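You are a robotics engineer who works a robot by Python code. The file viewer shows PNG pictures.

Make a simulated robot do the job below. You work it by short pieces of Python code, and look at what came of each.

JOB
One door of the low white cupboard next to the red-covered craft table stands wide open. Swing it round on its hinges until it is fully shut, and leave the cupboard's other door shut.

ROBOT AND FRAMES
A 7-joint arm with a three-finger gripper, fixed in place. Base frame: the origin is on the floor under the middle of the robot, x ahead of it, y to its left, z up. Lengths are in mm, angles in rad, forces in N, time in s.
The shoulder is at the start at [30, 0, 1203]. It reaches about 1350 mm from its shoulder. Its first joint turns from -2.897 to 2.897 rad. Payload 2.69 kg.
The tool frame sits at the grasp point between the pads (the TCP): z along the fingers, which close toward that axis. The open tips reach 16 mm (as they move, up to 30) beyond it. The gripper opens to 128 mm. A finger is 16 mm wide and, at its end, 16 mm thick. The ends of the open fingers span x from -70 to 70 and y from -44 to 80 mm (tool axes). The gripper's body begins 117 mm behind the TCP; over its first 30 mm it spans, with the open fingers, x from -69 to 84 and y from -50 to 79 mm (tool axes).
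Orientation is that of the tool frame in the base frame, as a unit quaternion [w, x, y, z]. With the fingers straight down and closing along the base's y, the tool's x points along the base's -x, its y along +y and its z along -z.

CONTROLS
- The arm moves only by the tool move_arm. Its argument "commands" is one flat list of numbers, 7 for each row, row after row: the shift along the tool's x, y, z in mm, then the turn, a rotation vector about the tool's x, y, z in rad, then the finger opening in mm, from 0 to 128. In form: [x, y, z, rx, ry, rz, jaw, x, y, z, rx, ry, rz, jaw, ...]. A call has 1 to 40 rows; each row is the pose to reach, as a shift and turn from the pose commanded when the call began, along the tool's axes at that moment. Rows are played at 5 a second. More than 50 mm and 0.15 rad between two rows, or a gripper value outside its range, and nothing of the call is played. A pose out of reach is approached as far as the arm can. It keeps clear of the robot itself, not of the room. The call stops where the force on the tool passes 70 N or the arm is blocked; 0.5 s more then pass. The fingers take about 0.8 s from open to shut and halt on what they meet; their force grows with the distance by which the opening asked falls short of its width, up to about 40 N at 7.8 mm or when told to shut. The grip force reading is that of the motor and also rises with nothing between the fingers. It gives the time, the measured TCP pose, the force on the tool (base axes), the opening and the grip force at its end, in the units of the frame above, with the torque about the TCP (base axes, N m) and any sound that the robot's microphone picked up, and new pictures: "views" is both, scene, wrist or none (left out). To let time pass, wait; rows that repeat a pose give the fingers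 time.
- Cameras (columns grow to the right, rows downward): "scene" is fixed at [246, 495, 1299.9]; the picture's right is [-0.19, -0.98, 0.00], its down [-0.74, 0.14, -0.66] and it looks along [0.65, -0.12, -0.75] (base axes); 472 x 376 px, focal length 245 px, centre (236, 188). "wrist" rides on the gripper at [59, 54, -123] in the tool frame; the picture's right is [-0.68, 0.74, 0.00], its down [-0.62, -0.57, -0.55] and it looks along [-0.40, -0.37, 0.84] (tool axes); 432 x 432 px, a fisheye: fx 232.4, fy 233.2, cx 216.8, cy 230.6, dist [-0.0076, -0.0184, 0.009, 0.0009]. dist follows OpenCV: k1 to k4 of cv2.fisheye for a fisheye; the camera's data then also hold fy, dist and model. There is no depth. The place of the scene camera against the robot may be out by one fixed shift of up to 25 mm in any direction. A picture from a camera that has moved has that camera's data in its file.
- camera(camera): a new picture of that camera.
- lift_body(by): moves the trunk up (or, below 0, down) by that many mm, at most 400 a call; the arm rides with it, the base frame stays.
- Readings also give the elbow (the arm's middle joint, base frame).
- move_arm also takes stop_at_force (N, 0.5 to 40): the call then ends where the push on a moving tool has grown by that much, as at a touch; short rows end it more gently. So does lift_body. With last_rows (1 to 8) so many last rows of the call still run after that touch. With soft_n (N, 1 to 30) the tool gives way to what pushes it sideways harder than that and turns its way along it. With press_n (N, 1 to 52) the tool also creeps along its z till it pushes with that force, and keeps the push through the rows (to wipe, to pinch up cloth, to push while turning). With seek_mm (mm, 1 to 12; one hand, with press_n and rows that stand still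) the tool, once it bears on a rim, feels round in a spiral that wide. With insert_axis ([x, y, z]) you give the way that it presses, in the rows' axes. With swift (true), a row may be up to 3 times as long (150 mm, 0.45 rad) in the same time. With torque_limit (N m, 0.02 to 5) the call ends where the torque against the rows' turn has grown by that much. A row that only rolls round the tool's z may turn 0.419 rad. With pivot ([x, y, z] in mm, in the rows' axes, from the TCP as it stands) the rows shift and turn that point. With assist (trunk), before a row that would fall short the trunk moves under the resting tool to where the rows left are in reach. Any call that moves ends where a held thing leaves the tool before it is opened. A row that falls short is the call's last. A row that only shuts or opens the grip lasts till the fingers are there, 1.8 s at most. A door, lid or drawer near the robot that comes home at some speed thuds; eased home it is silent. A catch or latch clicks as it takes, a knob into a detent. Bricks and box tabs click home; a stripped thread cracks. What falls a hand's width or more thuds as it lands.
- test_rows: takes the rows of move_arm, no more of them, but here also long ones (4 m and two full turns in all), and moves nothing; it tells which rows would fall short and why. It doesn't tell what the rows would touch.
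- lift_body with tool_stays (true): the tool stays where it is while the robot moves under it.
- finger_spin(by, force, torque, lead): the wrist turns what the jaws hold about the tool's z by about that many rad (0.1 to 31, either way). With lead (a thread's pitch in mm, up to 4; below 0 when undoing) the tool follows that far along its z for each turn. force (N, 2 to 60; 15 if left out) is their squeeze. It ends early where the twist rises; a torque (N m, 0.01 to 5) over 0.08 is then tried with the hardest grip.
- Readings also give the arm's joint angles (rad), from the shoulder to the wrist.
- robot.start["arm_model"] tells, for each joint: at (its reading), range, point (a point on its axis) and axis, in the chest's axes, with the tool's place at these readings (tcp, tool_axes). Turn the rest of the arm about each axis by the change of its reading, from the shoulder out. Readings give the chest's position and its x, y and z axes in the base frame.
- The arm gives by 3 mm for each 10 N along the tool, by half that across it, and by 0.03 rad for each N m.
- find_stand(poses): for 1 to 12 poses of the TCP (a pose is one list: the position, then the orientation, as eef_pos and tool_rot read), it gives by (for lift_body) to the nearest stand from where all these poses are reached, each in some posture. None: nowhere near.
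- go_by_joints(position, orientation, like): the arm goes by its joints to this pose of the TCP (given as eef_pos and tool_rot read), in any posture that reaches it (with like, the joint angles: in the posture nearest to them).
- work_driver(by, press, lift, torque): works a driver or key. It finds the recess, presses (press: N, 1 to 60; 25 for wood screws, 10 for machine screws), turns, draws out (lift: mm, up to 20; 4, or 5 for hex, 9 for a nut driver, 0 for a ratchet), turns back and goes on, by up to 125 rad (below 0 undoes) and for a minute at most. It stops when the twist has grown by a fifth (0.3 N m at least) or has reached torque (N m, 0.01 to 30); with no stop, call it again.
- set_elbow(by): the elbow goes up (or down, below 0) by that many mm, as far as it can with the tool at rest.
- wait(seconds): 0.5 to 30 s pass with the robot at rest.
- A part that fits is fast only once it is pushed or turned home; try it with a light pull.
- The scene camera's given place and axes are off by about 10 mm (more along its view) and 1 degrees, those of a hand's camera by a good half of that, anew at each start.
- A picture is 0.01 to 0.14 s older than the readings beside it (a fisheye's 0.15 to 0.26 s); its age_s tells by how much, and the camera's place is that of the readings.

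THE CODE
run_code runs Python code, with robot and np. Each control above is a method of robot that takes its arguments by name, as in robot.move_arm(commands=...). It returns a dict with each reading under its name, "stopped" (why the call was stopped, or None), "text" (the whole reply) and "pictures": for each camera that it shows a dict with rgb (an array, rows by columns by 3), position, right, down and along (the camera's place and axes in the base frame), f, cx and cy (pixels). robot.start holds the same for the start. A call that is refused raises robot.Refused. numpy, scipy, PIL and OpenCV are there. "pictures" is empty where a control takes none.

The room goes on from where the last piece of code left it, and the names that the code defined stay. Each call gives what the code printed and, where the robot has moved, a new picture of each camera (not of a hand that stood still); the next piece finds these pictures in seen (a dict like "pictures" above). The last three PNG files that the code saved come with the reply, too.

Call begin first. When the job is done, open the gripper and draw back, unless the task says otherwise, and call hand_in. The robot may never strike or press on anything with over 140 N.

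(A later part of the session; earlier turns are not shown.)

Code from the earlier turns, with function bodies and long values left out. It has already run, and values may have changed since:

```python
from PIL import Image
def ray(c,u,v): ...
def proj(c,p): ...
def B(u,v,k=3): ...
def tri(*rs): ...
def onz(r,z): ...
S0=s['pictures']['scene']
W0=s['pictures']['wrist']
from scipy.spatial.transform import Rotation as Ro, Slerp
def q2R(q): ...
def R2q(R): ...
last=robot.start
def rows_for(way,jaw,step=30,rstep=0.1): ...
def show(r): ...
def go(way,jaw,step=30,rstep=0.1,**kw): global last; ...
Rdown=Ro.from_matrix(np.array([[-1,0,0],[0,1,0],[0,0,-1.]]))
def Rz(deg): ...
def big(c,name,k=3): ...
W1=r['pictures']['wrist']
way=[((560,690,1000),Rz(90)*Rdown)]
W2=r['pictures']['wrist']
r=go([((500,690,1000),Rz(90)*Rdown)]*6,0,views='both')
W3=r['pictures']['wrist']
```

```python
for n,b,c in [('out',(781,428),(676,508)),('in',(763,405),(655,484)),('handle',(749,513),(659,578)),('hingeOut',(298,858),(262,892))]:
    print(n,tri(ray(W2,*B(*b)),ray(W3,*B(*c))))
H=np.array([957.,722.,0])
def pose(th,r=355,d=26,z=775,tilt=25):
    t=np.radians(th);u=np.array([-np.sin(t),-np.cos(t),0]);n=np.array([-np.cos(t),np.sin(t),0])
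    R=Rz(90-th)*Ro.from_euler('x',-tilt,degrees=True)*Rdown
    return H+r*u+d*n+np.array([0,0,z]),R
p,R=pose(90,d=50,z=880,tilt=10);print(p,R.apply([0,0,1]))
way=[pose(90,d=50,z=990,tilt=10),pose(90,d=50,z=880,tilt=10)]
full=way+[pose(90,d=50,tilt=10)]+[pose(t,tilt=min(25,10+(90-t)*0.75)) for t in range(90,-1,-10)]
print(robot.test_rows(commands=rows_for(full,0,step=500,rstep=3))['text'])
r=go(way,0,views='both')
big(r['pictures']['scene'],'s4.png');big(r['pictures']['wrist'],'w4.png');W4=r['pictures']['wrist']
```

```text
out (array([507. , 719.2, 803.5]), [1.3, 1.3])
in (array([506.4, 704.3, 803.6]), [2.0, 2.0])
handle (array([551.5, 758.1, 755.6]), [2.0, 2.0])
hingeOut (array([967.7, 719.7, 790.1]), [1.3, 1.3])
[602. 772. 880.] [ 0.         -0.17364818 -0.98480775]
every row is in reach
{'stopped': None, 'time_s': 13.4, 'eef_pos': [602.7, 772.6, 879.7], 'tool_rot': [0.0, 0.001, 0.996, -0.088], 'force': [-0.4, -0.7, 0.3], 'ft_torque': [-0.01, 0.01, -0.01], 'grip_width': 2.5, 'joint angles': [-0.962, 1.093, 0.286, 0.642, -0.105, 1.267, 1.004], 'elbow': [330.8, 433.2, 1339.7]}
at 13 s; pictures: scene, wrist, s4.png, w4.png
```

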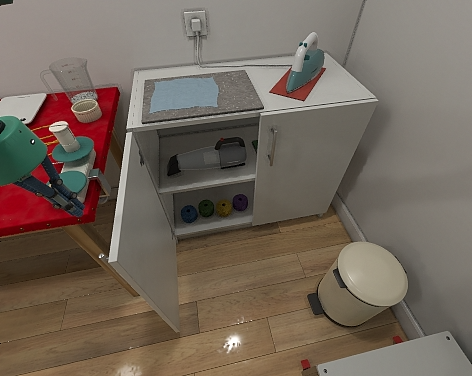

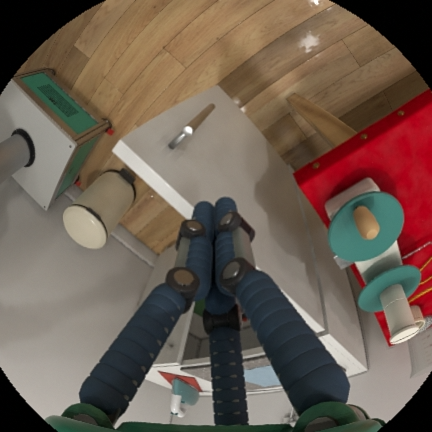

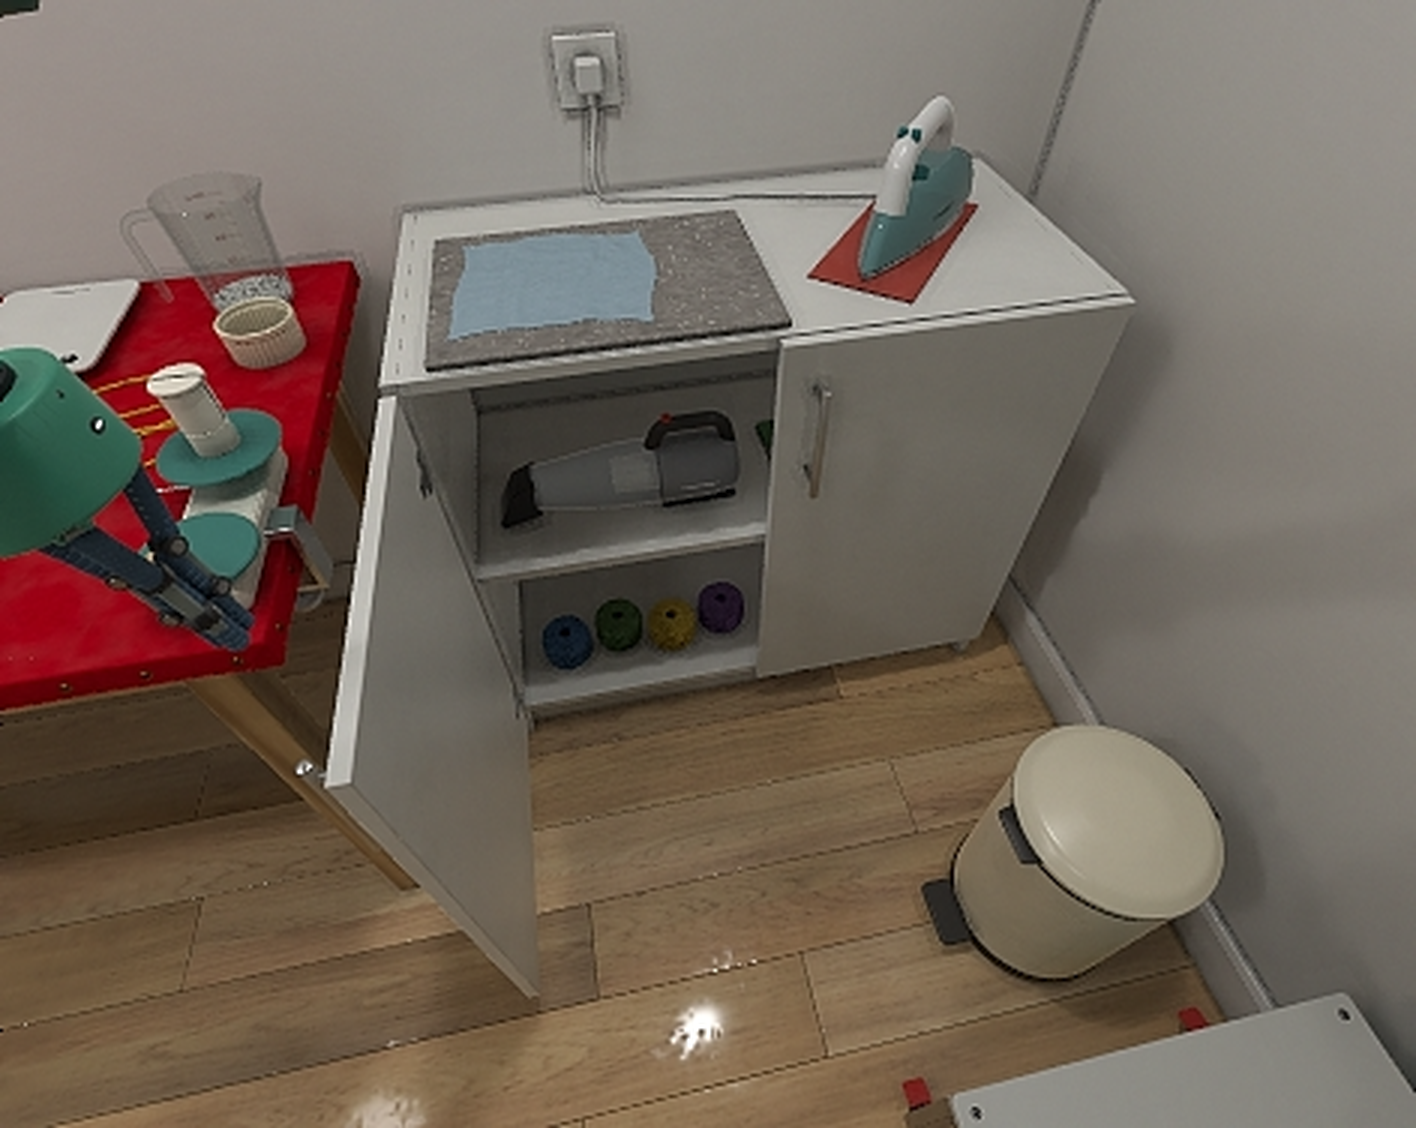

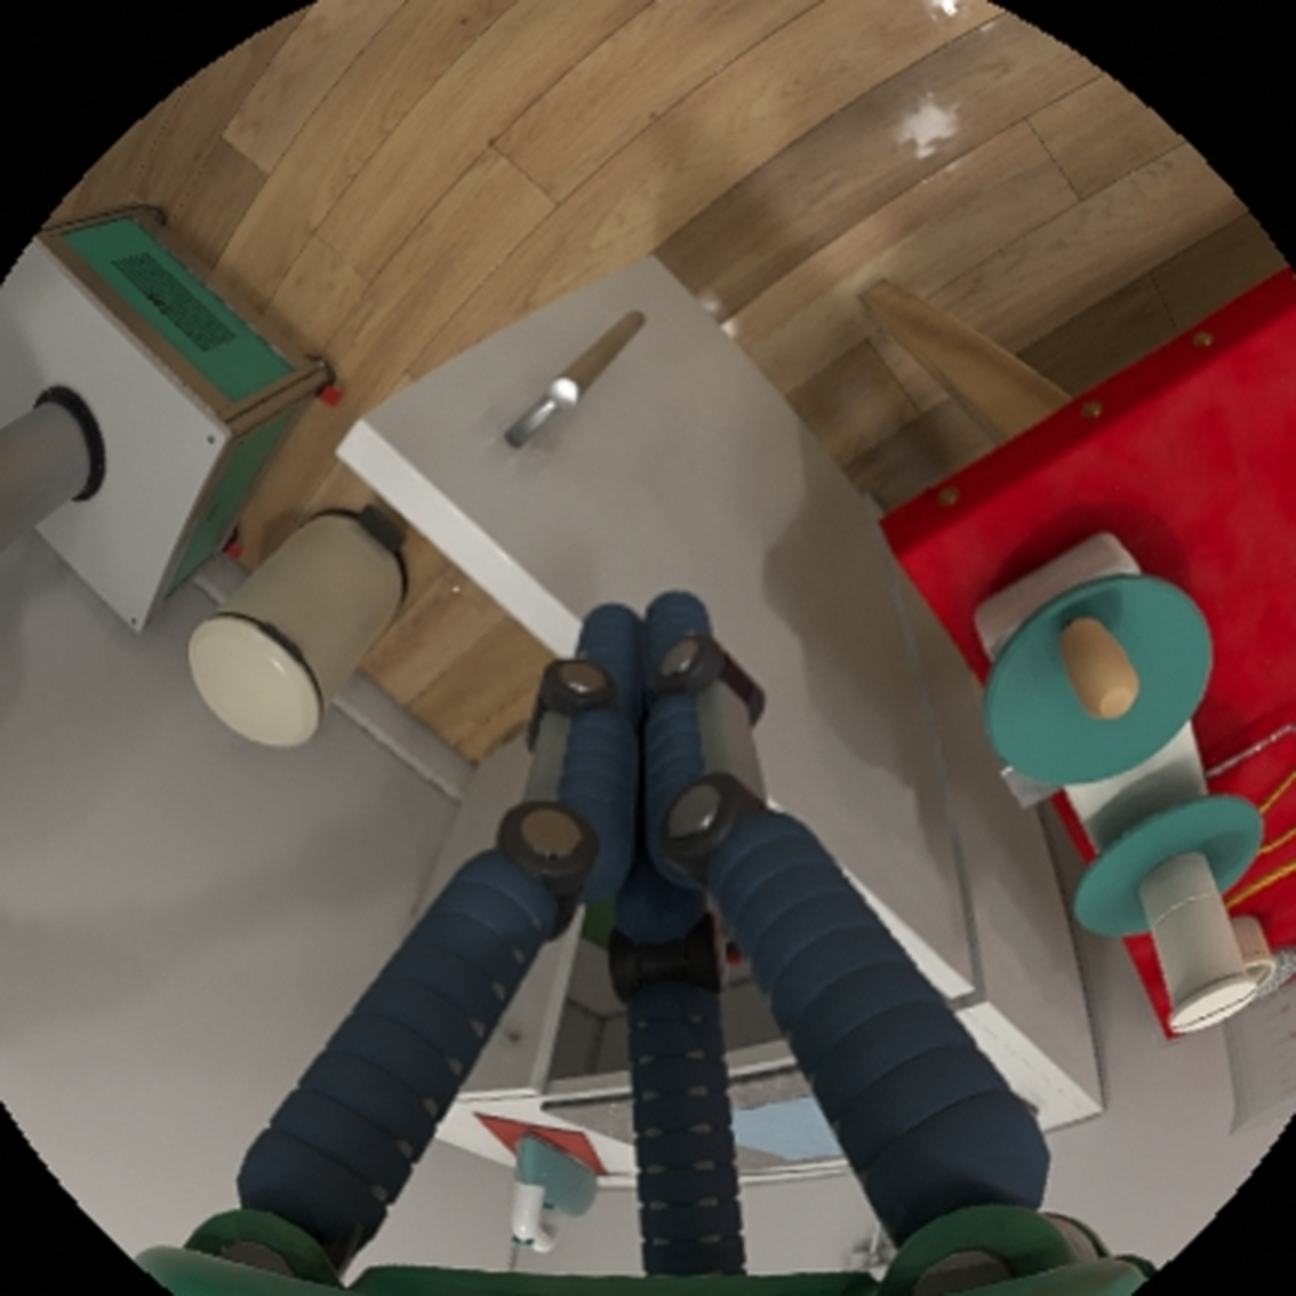

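```python
for n,b,c in [('out',(781,428),(359,420)),('in',(763,405),(337,453)),('handle',(749,513),(564,391)),('hingeOut',(298,858),(973,991)),('crank',(655,860),(1112,697)),('tablecorner',(643,688),(897,556))]:
    print(n,tri(ray(W2,*B(*b)),ray(W4,*B(*c))))
r=go([pose(90,d=48,z=775,tilt=10)],0,step=10,stop_at_force=5,views='both')
big(r['pictures']['wrist'],'w5.png')
```

```text
out (array([506.2, 721.2, 801.9]), [0.9, 0.9])
in (array([506.3, 706.6, 802.9]), [0.2, 0.2])
handle (array([549.8, 759.1, 759.1]), [1.4, 1.4])
hingeOut (array([945.1, 715.9, 804.1]), [2.6, 2.6])
crank (array([711.7, 857.6, 841.7]), [1.7, 1.7])
tablecorner (array([679.5, 809.7, 747.7]), [1.3, 1.3])
{'stopped': None, 'time_s': 18.0, 'eef_pos': [601.4, 768.1, 777.6], 'tool_rot': [0.0, 0.001, 0.996, -0.088], 'force': [0.3, 0.1, 0.0], 'ft_torque': [0.04, 0.02, -0.05], 'grip_width': 2.5, 'joint angles': [-0.962, 1.21, 0.297, 0.599, -0.108, 1.183, 1.012], 'elbow': [337.2, 438.8, 1271.9]}
at 18 s; pictures: scene, wrist, w5.png
```

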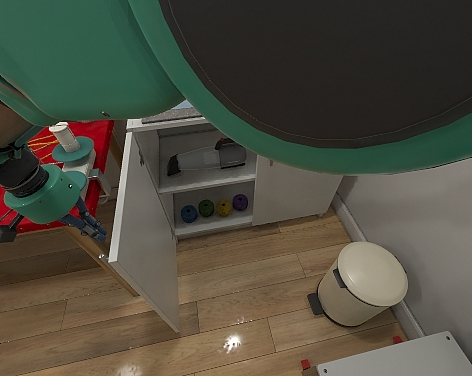

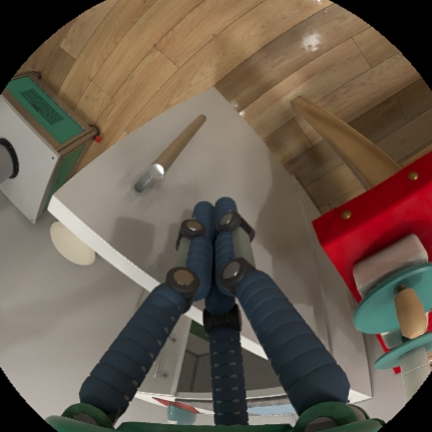

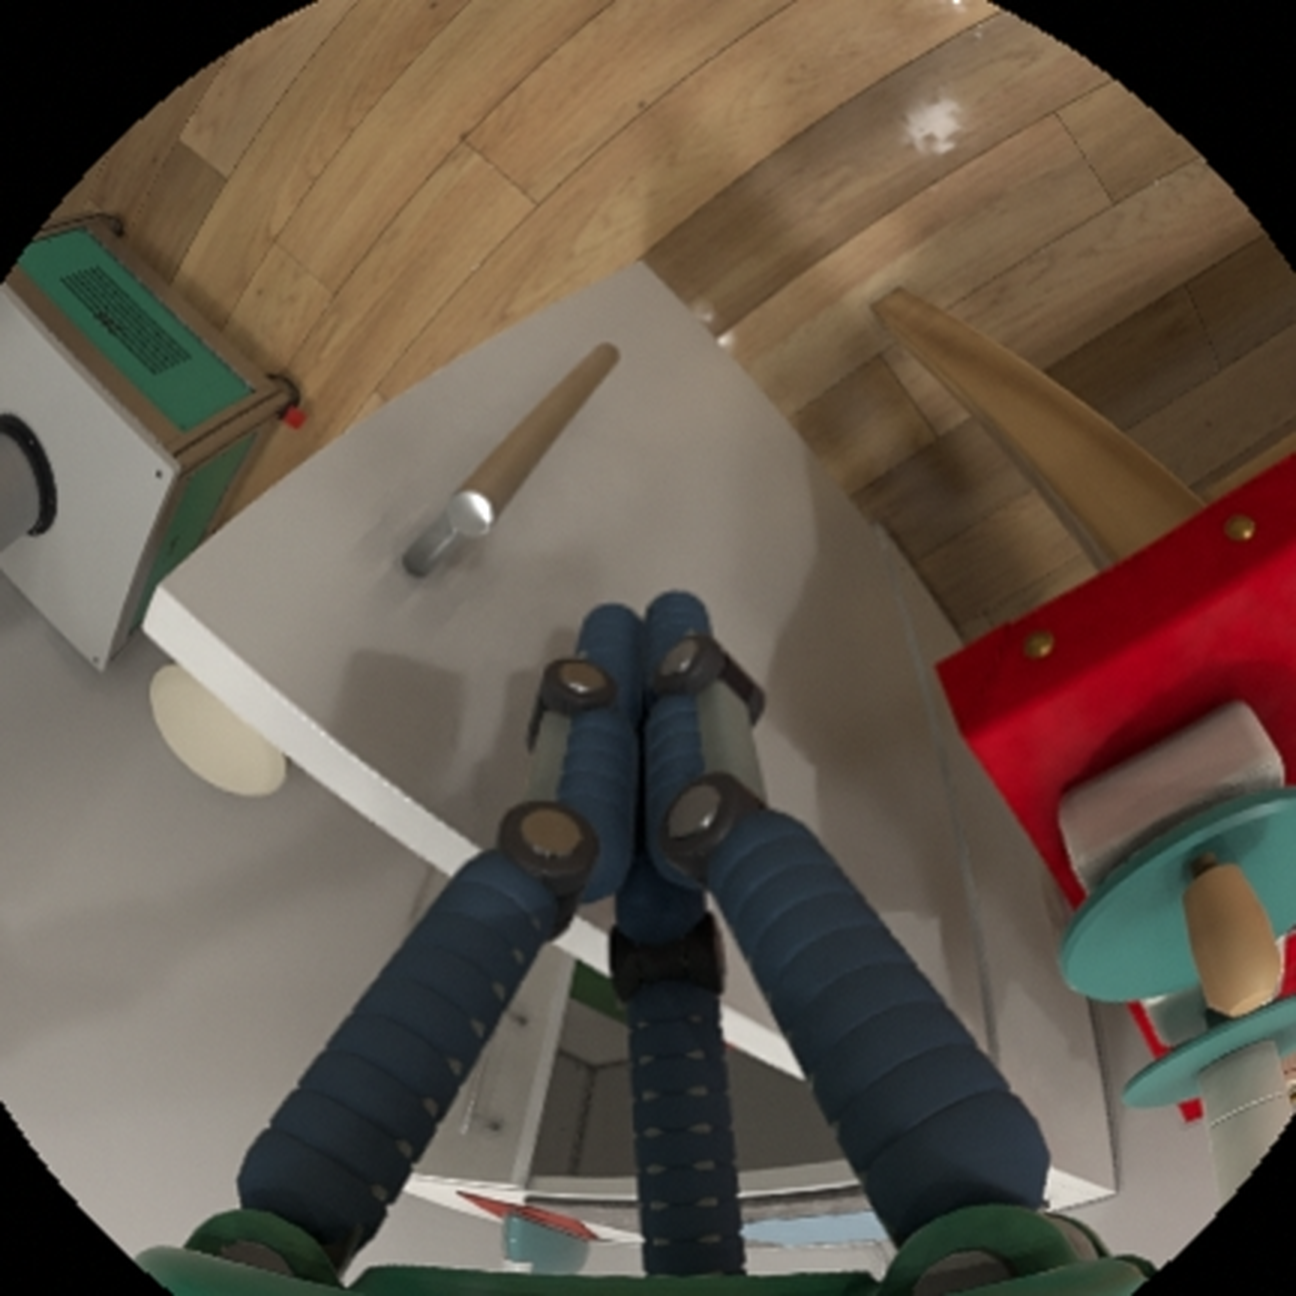

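```python
def tl(t): return min(25,10+(90-t)*0.75)
way=[pose(90,d=26,tilt=10)]+[pose(t,tilt=tl(t)) for t in np.arange(89,64.9,-1)]
r=go(way,0,step=7,stop_at_force=12,views='both')
big(r['pictures']['wrist'],'w6.png');big(r['pictures']['scene'],'s6.png')
```

```text
{'stopped': None, 'time_s': 25.6, 'eef_pos': [625.3, 595.3, 774.1], 'tool_rot': [0.046, -0.212, 0.953, -0.21], 'force': [0.3, 0.5, 0.1], 'ft_torque': [0.01, 0.0, -0.02], 'grip_width': 2.5, 'joint angles': [-0.911, 0.92, 0.504, 0.934, -0.449, 1.038, 0.752], 'elbow': [334.1, 395.2, 1358.3]}
at 26 s; pictures: scene, wrist, w6.png, s6.png
```

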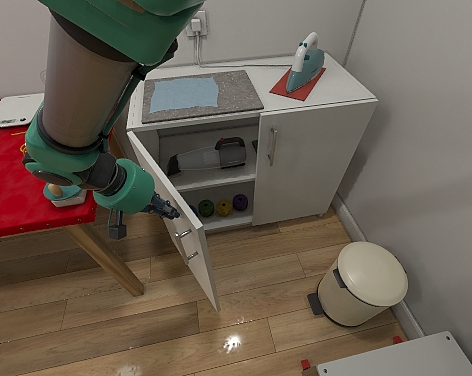

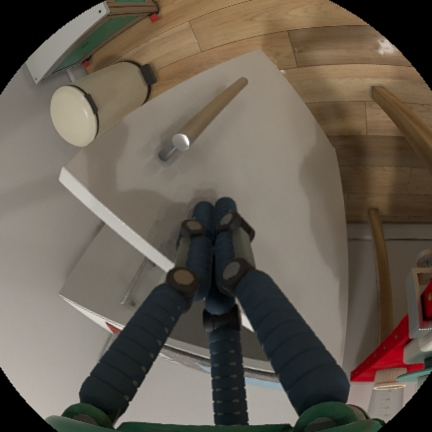

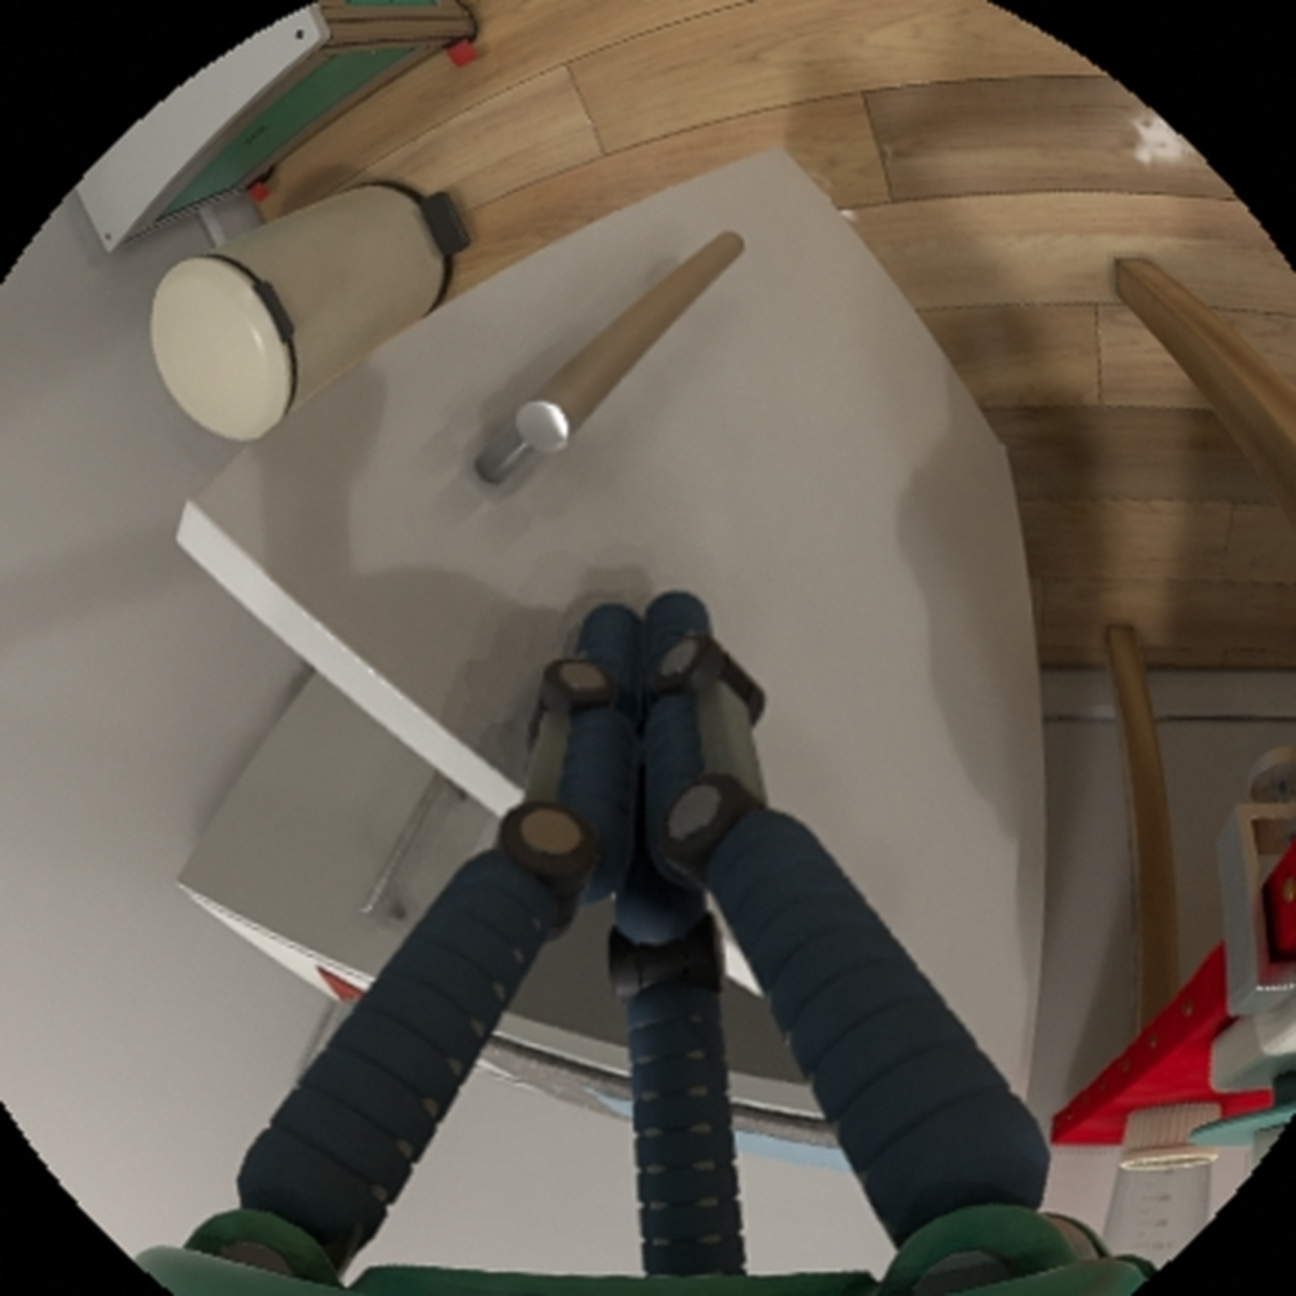

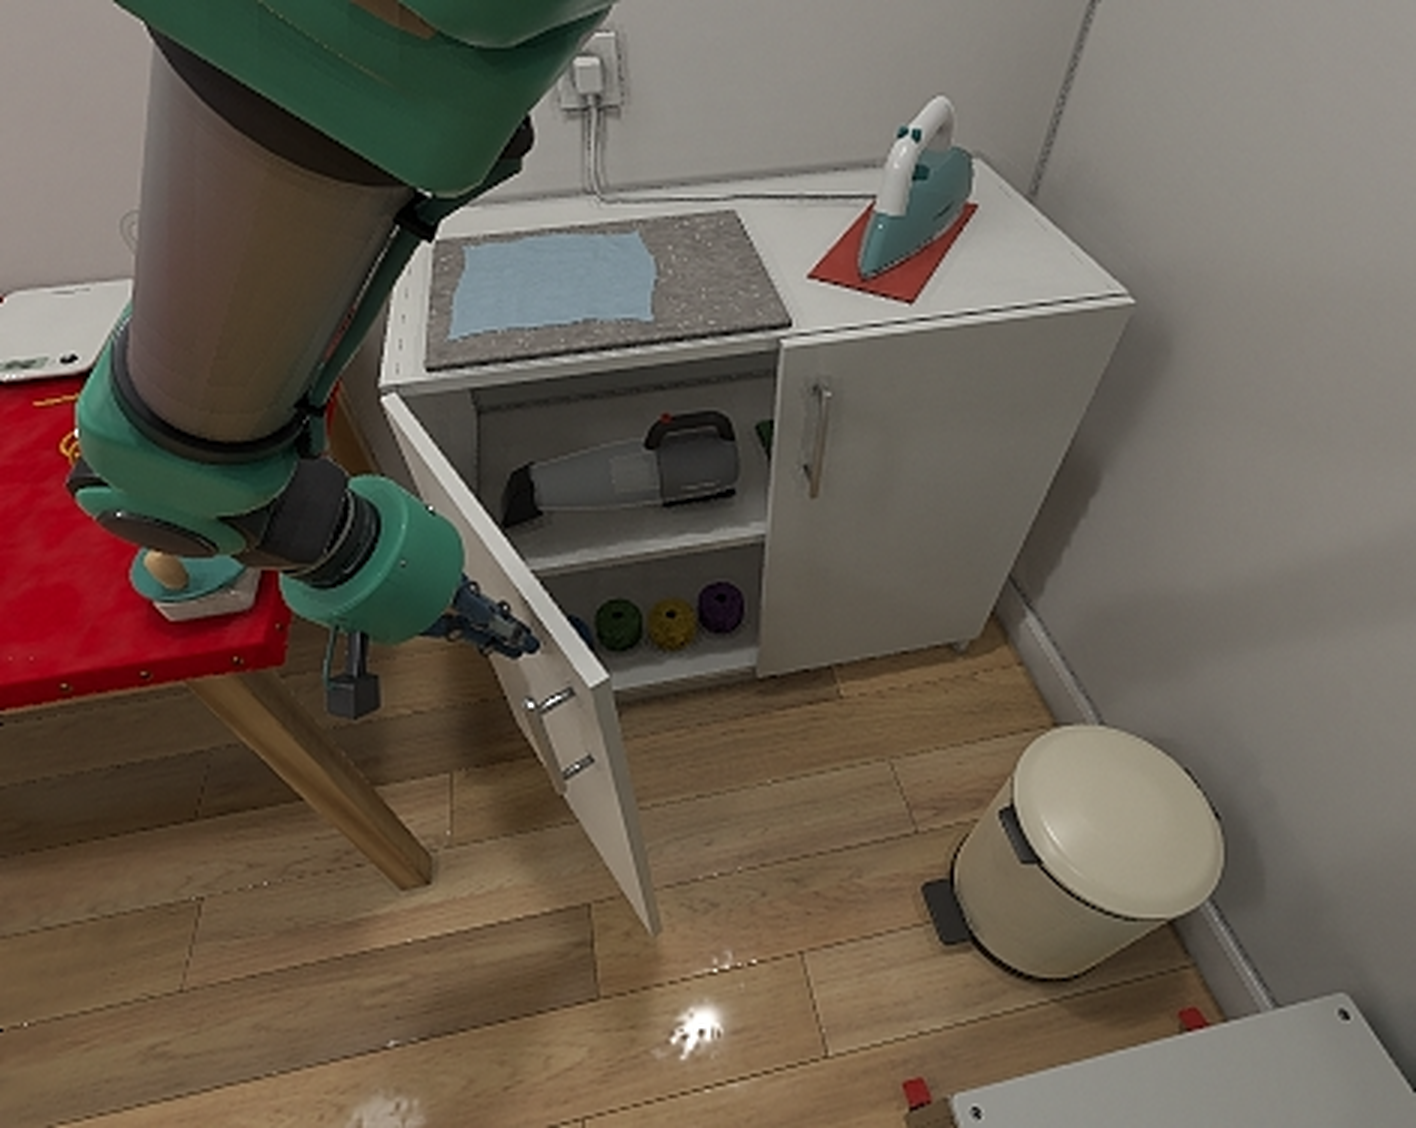

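```python
way=[pose(t) for t in np.arange(63,14.9,-2)]
r=go(way,0,step=14,stop_at_force=10,views='both')
big(r['pictures']['wrist'],'w7.png');big(r['pictures']['scene'],'s7.png');W7=r['pictures']['wrist']
```

```text
{'stopped': None, 'time_s': 38.5, 'eef_pos': [840.7, 386.7, 777.8], 'tool_rot': [0.132, -0.596, 0.772, -0.176], 'force': [0.5, 0.5, 1.1], 'ft_torque': [-0.02, -0.01, -0.03], 'grip_width': 2.5, 'joint angles': [-0.543, 0.77, 0.571, 1.159, -0.798, 0.452, -0.077], 'elbow': [434.2, 244.3, 1413.9]}
at 39 s; pictures: scene, wrist, w7.png, s7.png
```

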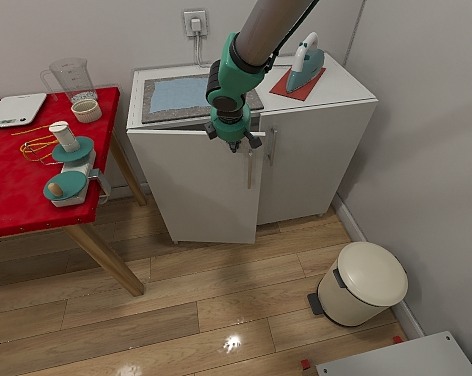

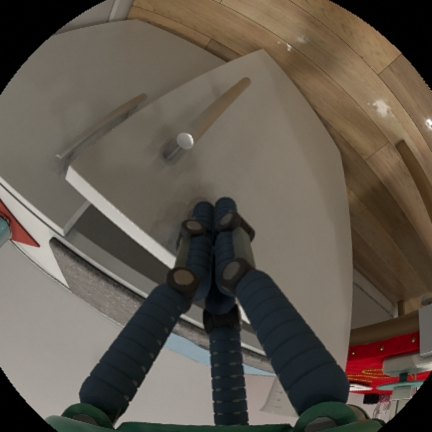

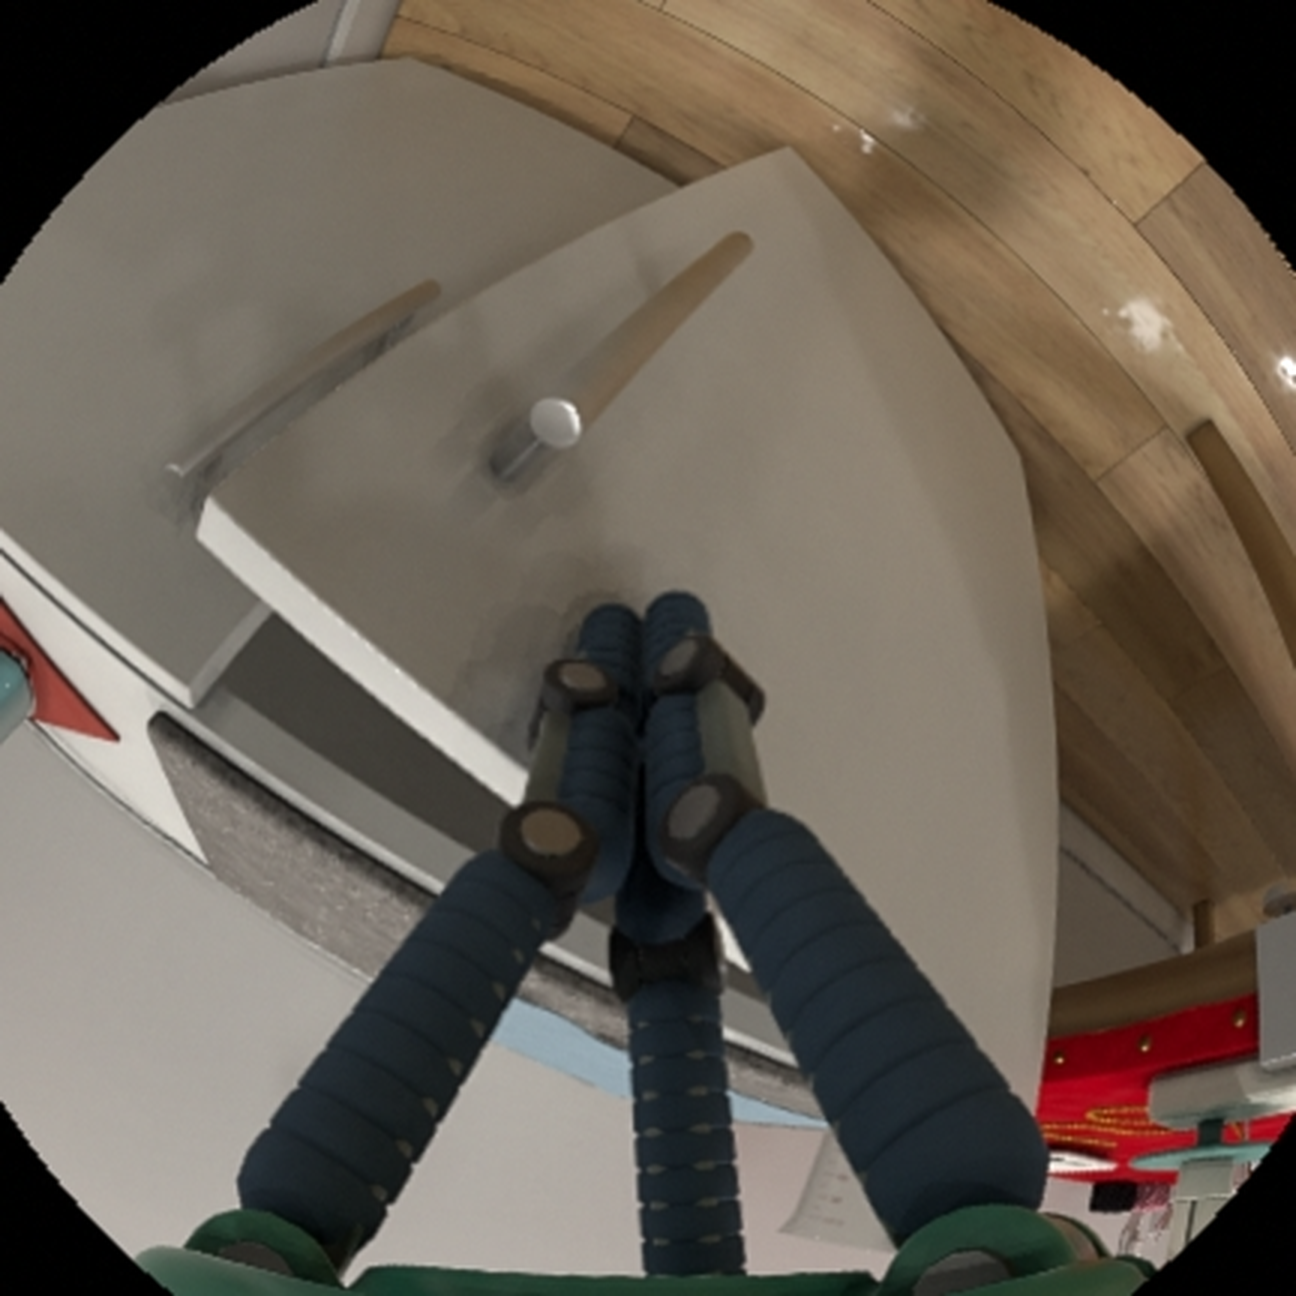

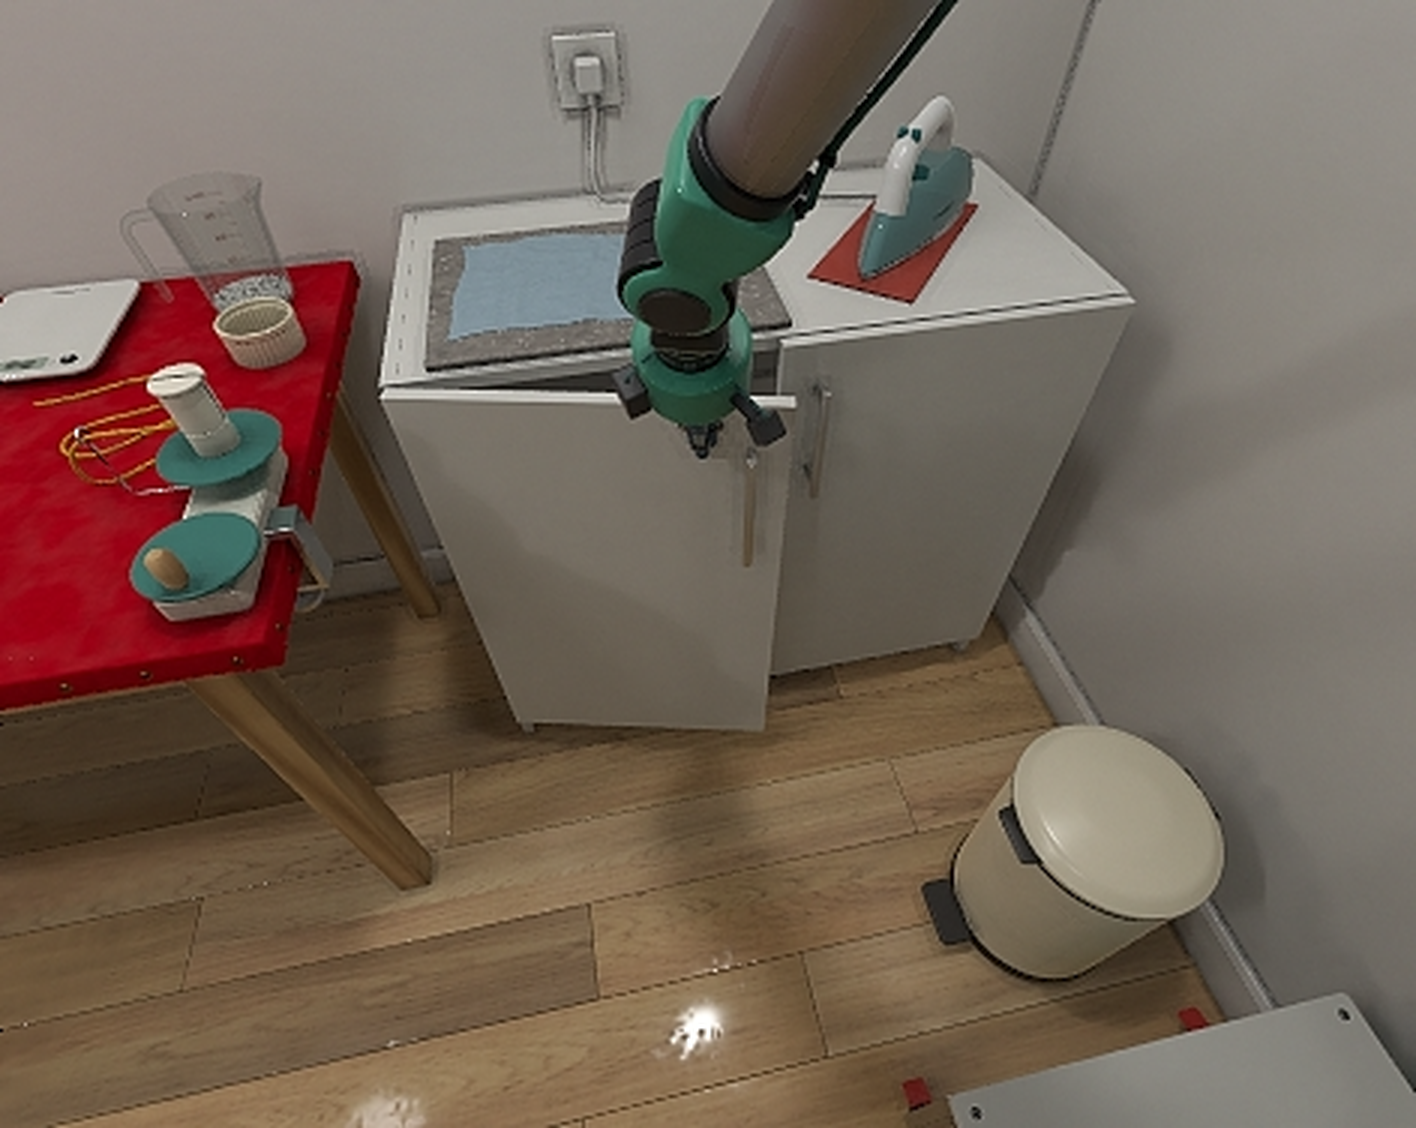

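```python
way=[pose(t) for t in np.arange(14.5,2.9,-0.5)]
r=go(way,0,step=5,stop_at_force=6,views='wrist')
print(r['text'])
big(r['pictures']['wrist'],'w8.png')
if not r['stopped']:
    way=[pose(t) for t in np.arange(2.8,-2.01,-0.2)]
    r=go(way,0,step=3,stop_at_force=6,views='both')
    print(r['text'])
    big(r['pictures']['wrist'],'w9.png');big(r['pictures']['scene'],'s9.png')
```

```text
{'stopped': None, 'time_s': 43.7, 'eef_pos': [911.7, 369.7, 773.4], 'tool_rot': [0.149, -0.67, 0.71, -0.156], 'force': [0.6, 0.3, -0.2], 'ft_torque': [-0.01, 0.0, 0.0], 'grip_width': 2.5, 'joint angles': [-0.456, 0.894, 0.428, 1.131, -0.607, 0.363, -0.522], 'elbow': [473.4, 214.4, 1393.8]}
  >> heard: click
time_s: 43.7
eef_pos: [911.7, 369.7, 773.4]
tool_rot: [0.149, -0.67, 0.71, -0.156]
force: [0.6, 0.3, -0.2]
ft_torque: [-0.01, 0.0, 0.0]
grip_width: 2.5
gripper_force: 39.8
joint angles: [-0.456, 0.894, 0.428, 1.131, -0.607, 0.363, -0.522]
elbow: [473.4, 214.4, 1393.8]
joints allow a turn about the tool's z of: [3.665, -2.443]
trunk travel left (down, up): [-141.0, 209.0]
chest position: [-0.2, -0.7, 1194.0]
chest axes: [[1.0, -0.0002, 0.0], [0.0002, 1.0, -0.0002], [0.0, 0.0002, 1.0]]
heard: click
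{'stopped': "stopped in row 16: the force on the tool changed by as much as was asked; the commanded pose now lies on the row's line, as far along as the tool got", 'time_s': 47.4, 'eef_pos': [928.0, 367.3, 774.8], 'tool_rot': [0.151, -0.69, 0.692, -0.15], 'force': [-0.9, -0.4, 0.2], 'ft_torque': [-0.01, 0.0, -0.02], 'grip_width': 2.5, 'joint angles': [-0.44, 0.925, 0.387, 1.124, -0.534, 0.356, -0.658], 'elbow': [482.0, 212.2, 1386.3]}
time_s: 47.4
eef_pos: [928.0, 367.3, 774.8]
tool_rot: [0.151, -0.69, 0.692, -0.15]
force: [-0.9, -0.4, 0.2]
ft_torque: [-0.01, 0.0, -0.02]
grip_width: 2.5
gripper_force: 39.6
joint angles: [-0.44, 0.925, 0.387, 1.124, -0.534, 0.356, -0.658]
elbow: [482.0, 212.2, 1386.3]
joints allow a turn about the tool's z of: [3.84, -2.443]
trunk travel left (down, up): [-141.0, 209.0]
chest position: [-0.1, -0.8, 1194.0]
chest axes: [[1.0, -0.0002, -0.0001], [0.0002, 1.0, -0.0001], [0.0001, 0.0001, 1.0]]
stopped in row 16: the force on the tool changed by as much as was asked; the commanded pose now lies on the row's line, as far along as the tool got
at 47 s; pictures: scene, wrist, w8.png, w9.png, s9.png
```

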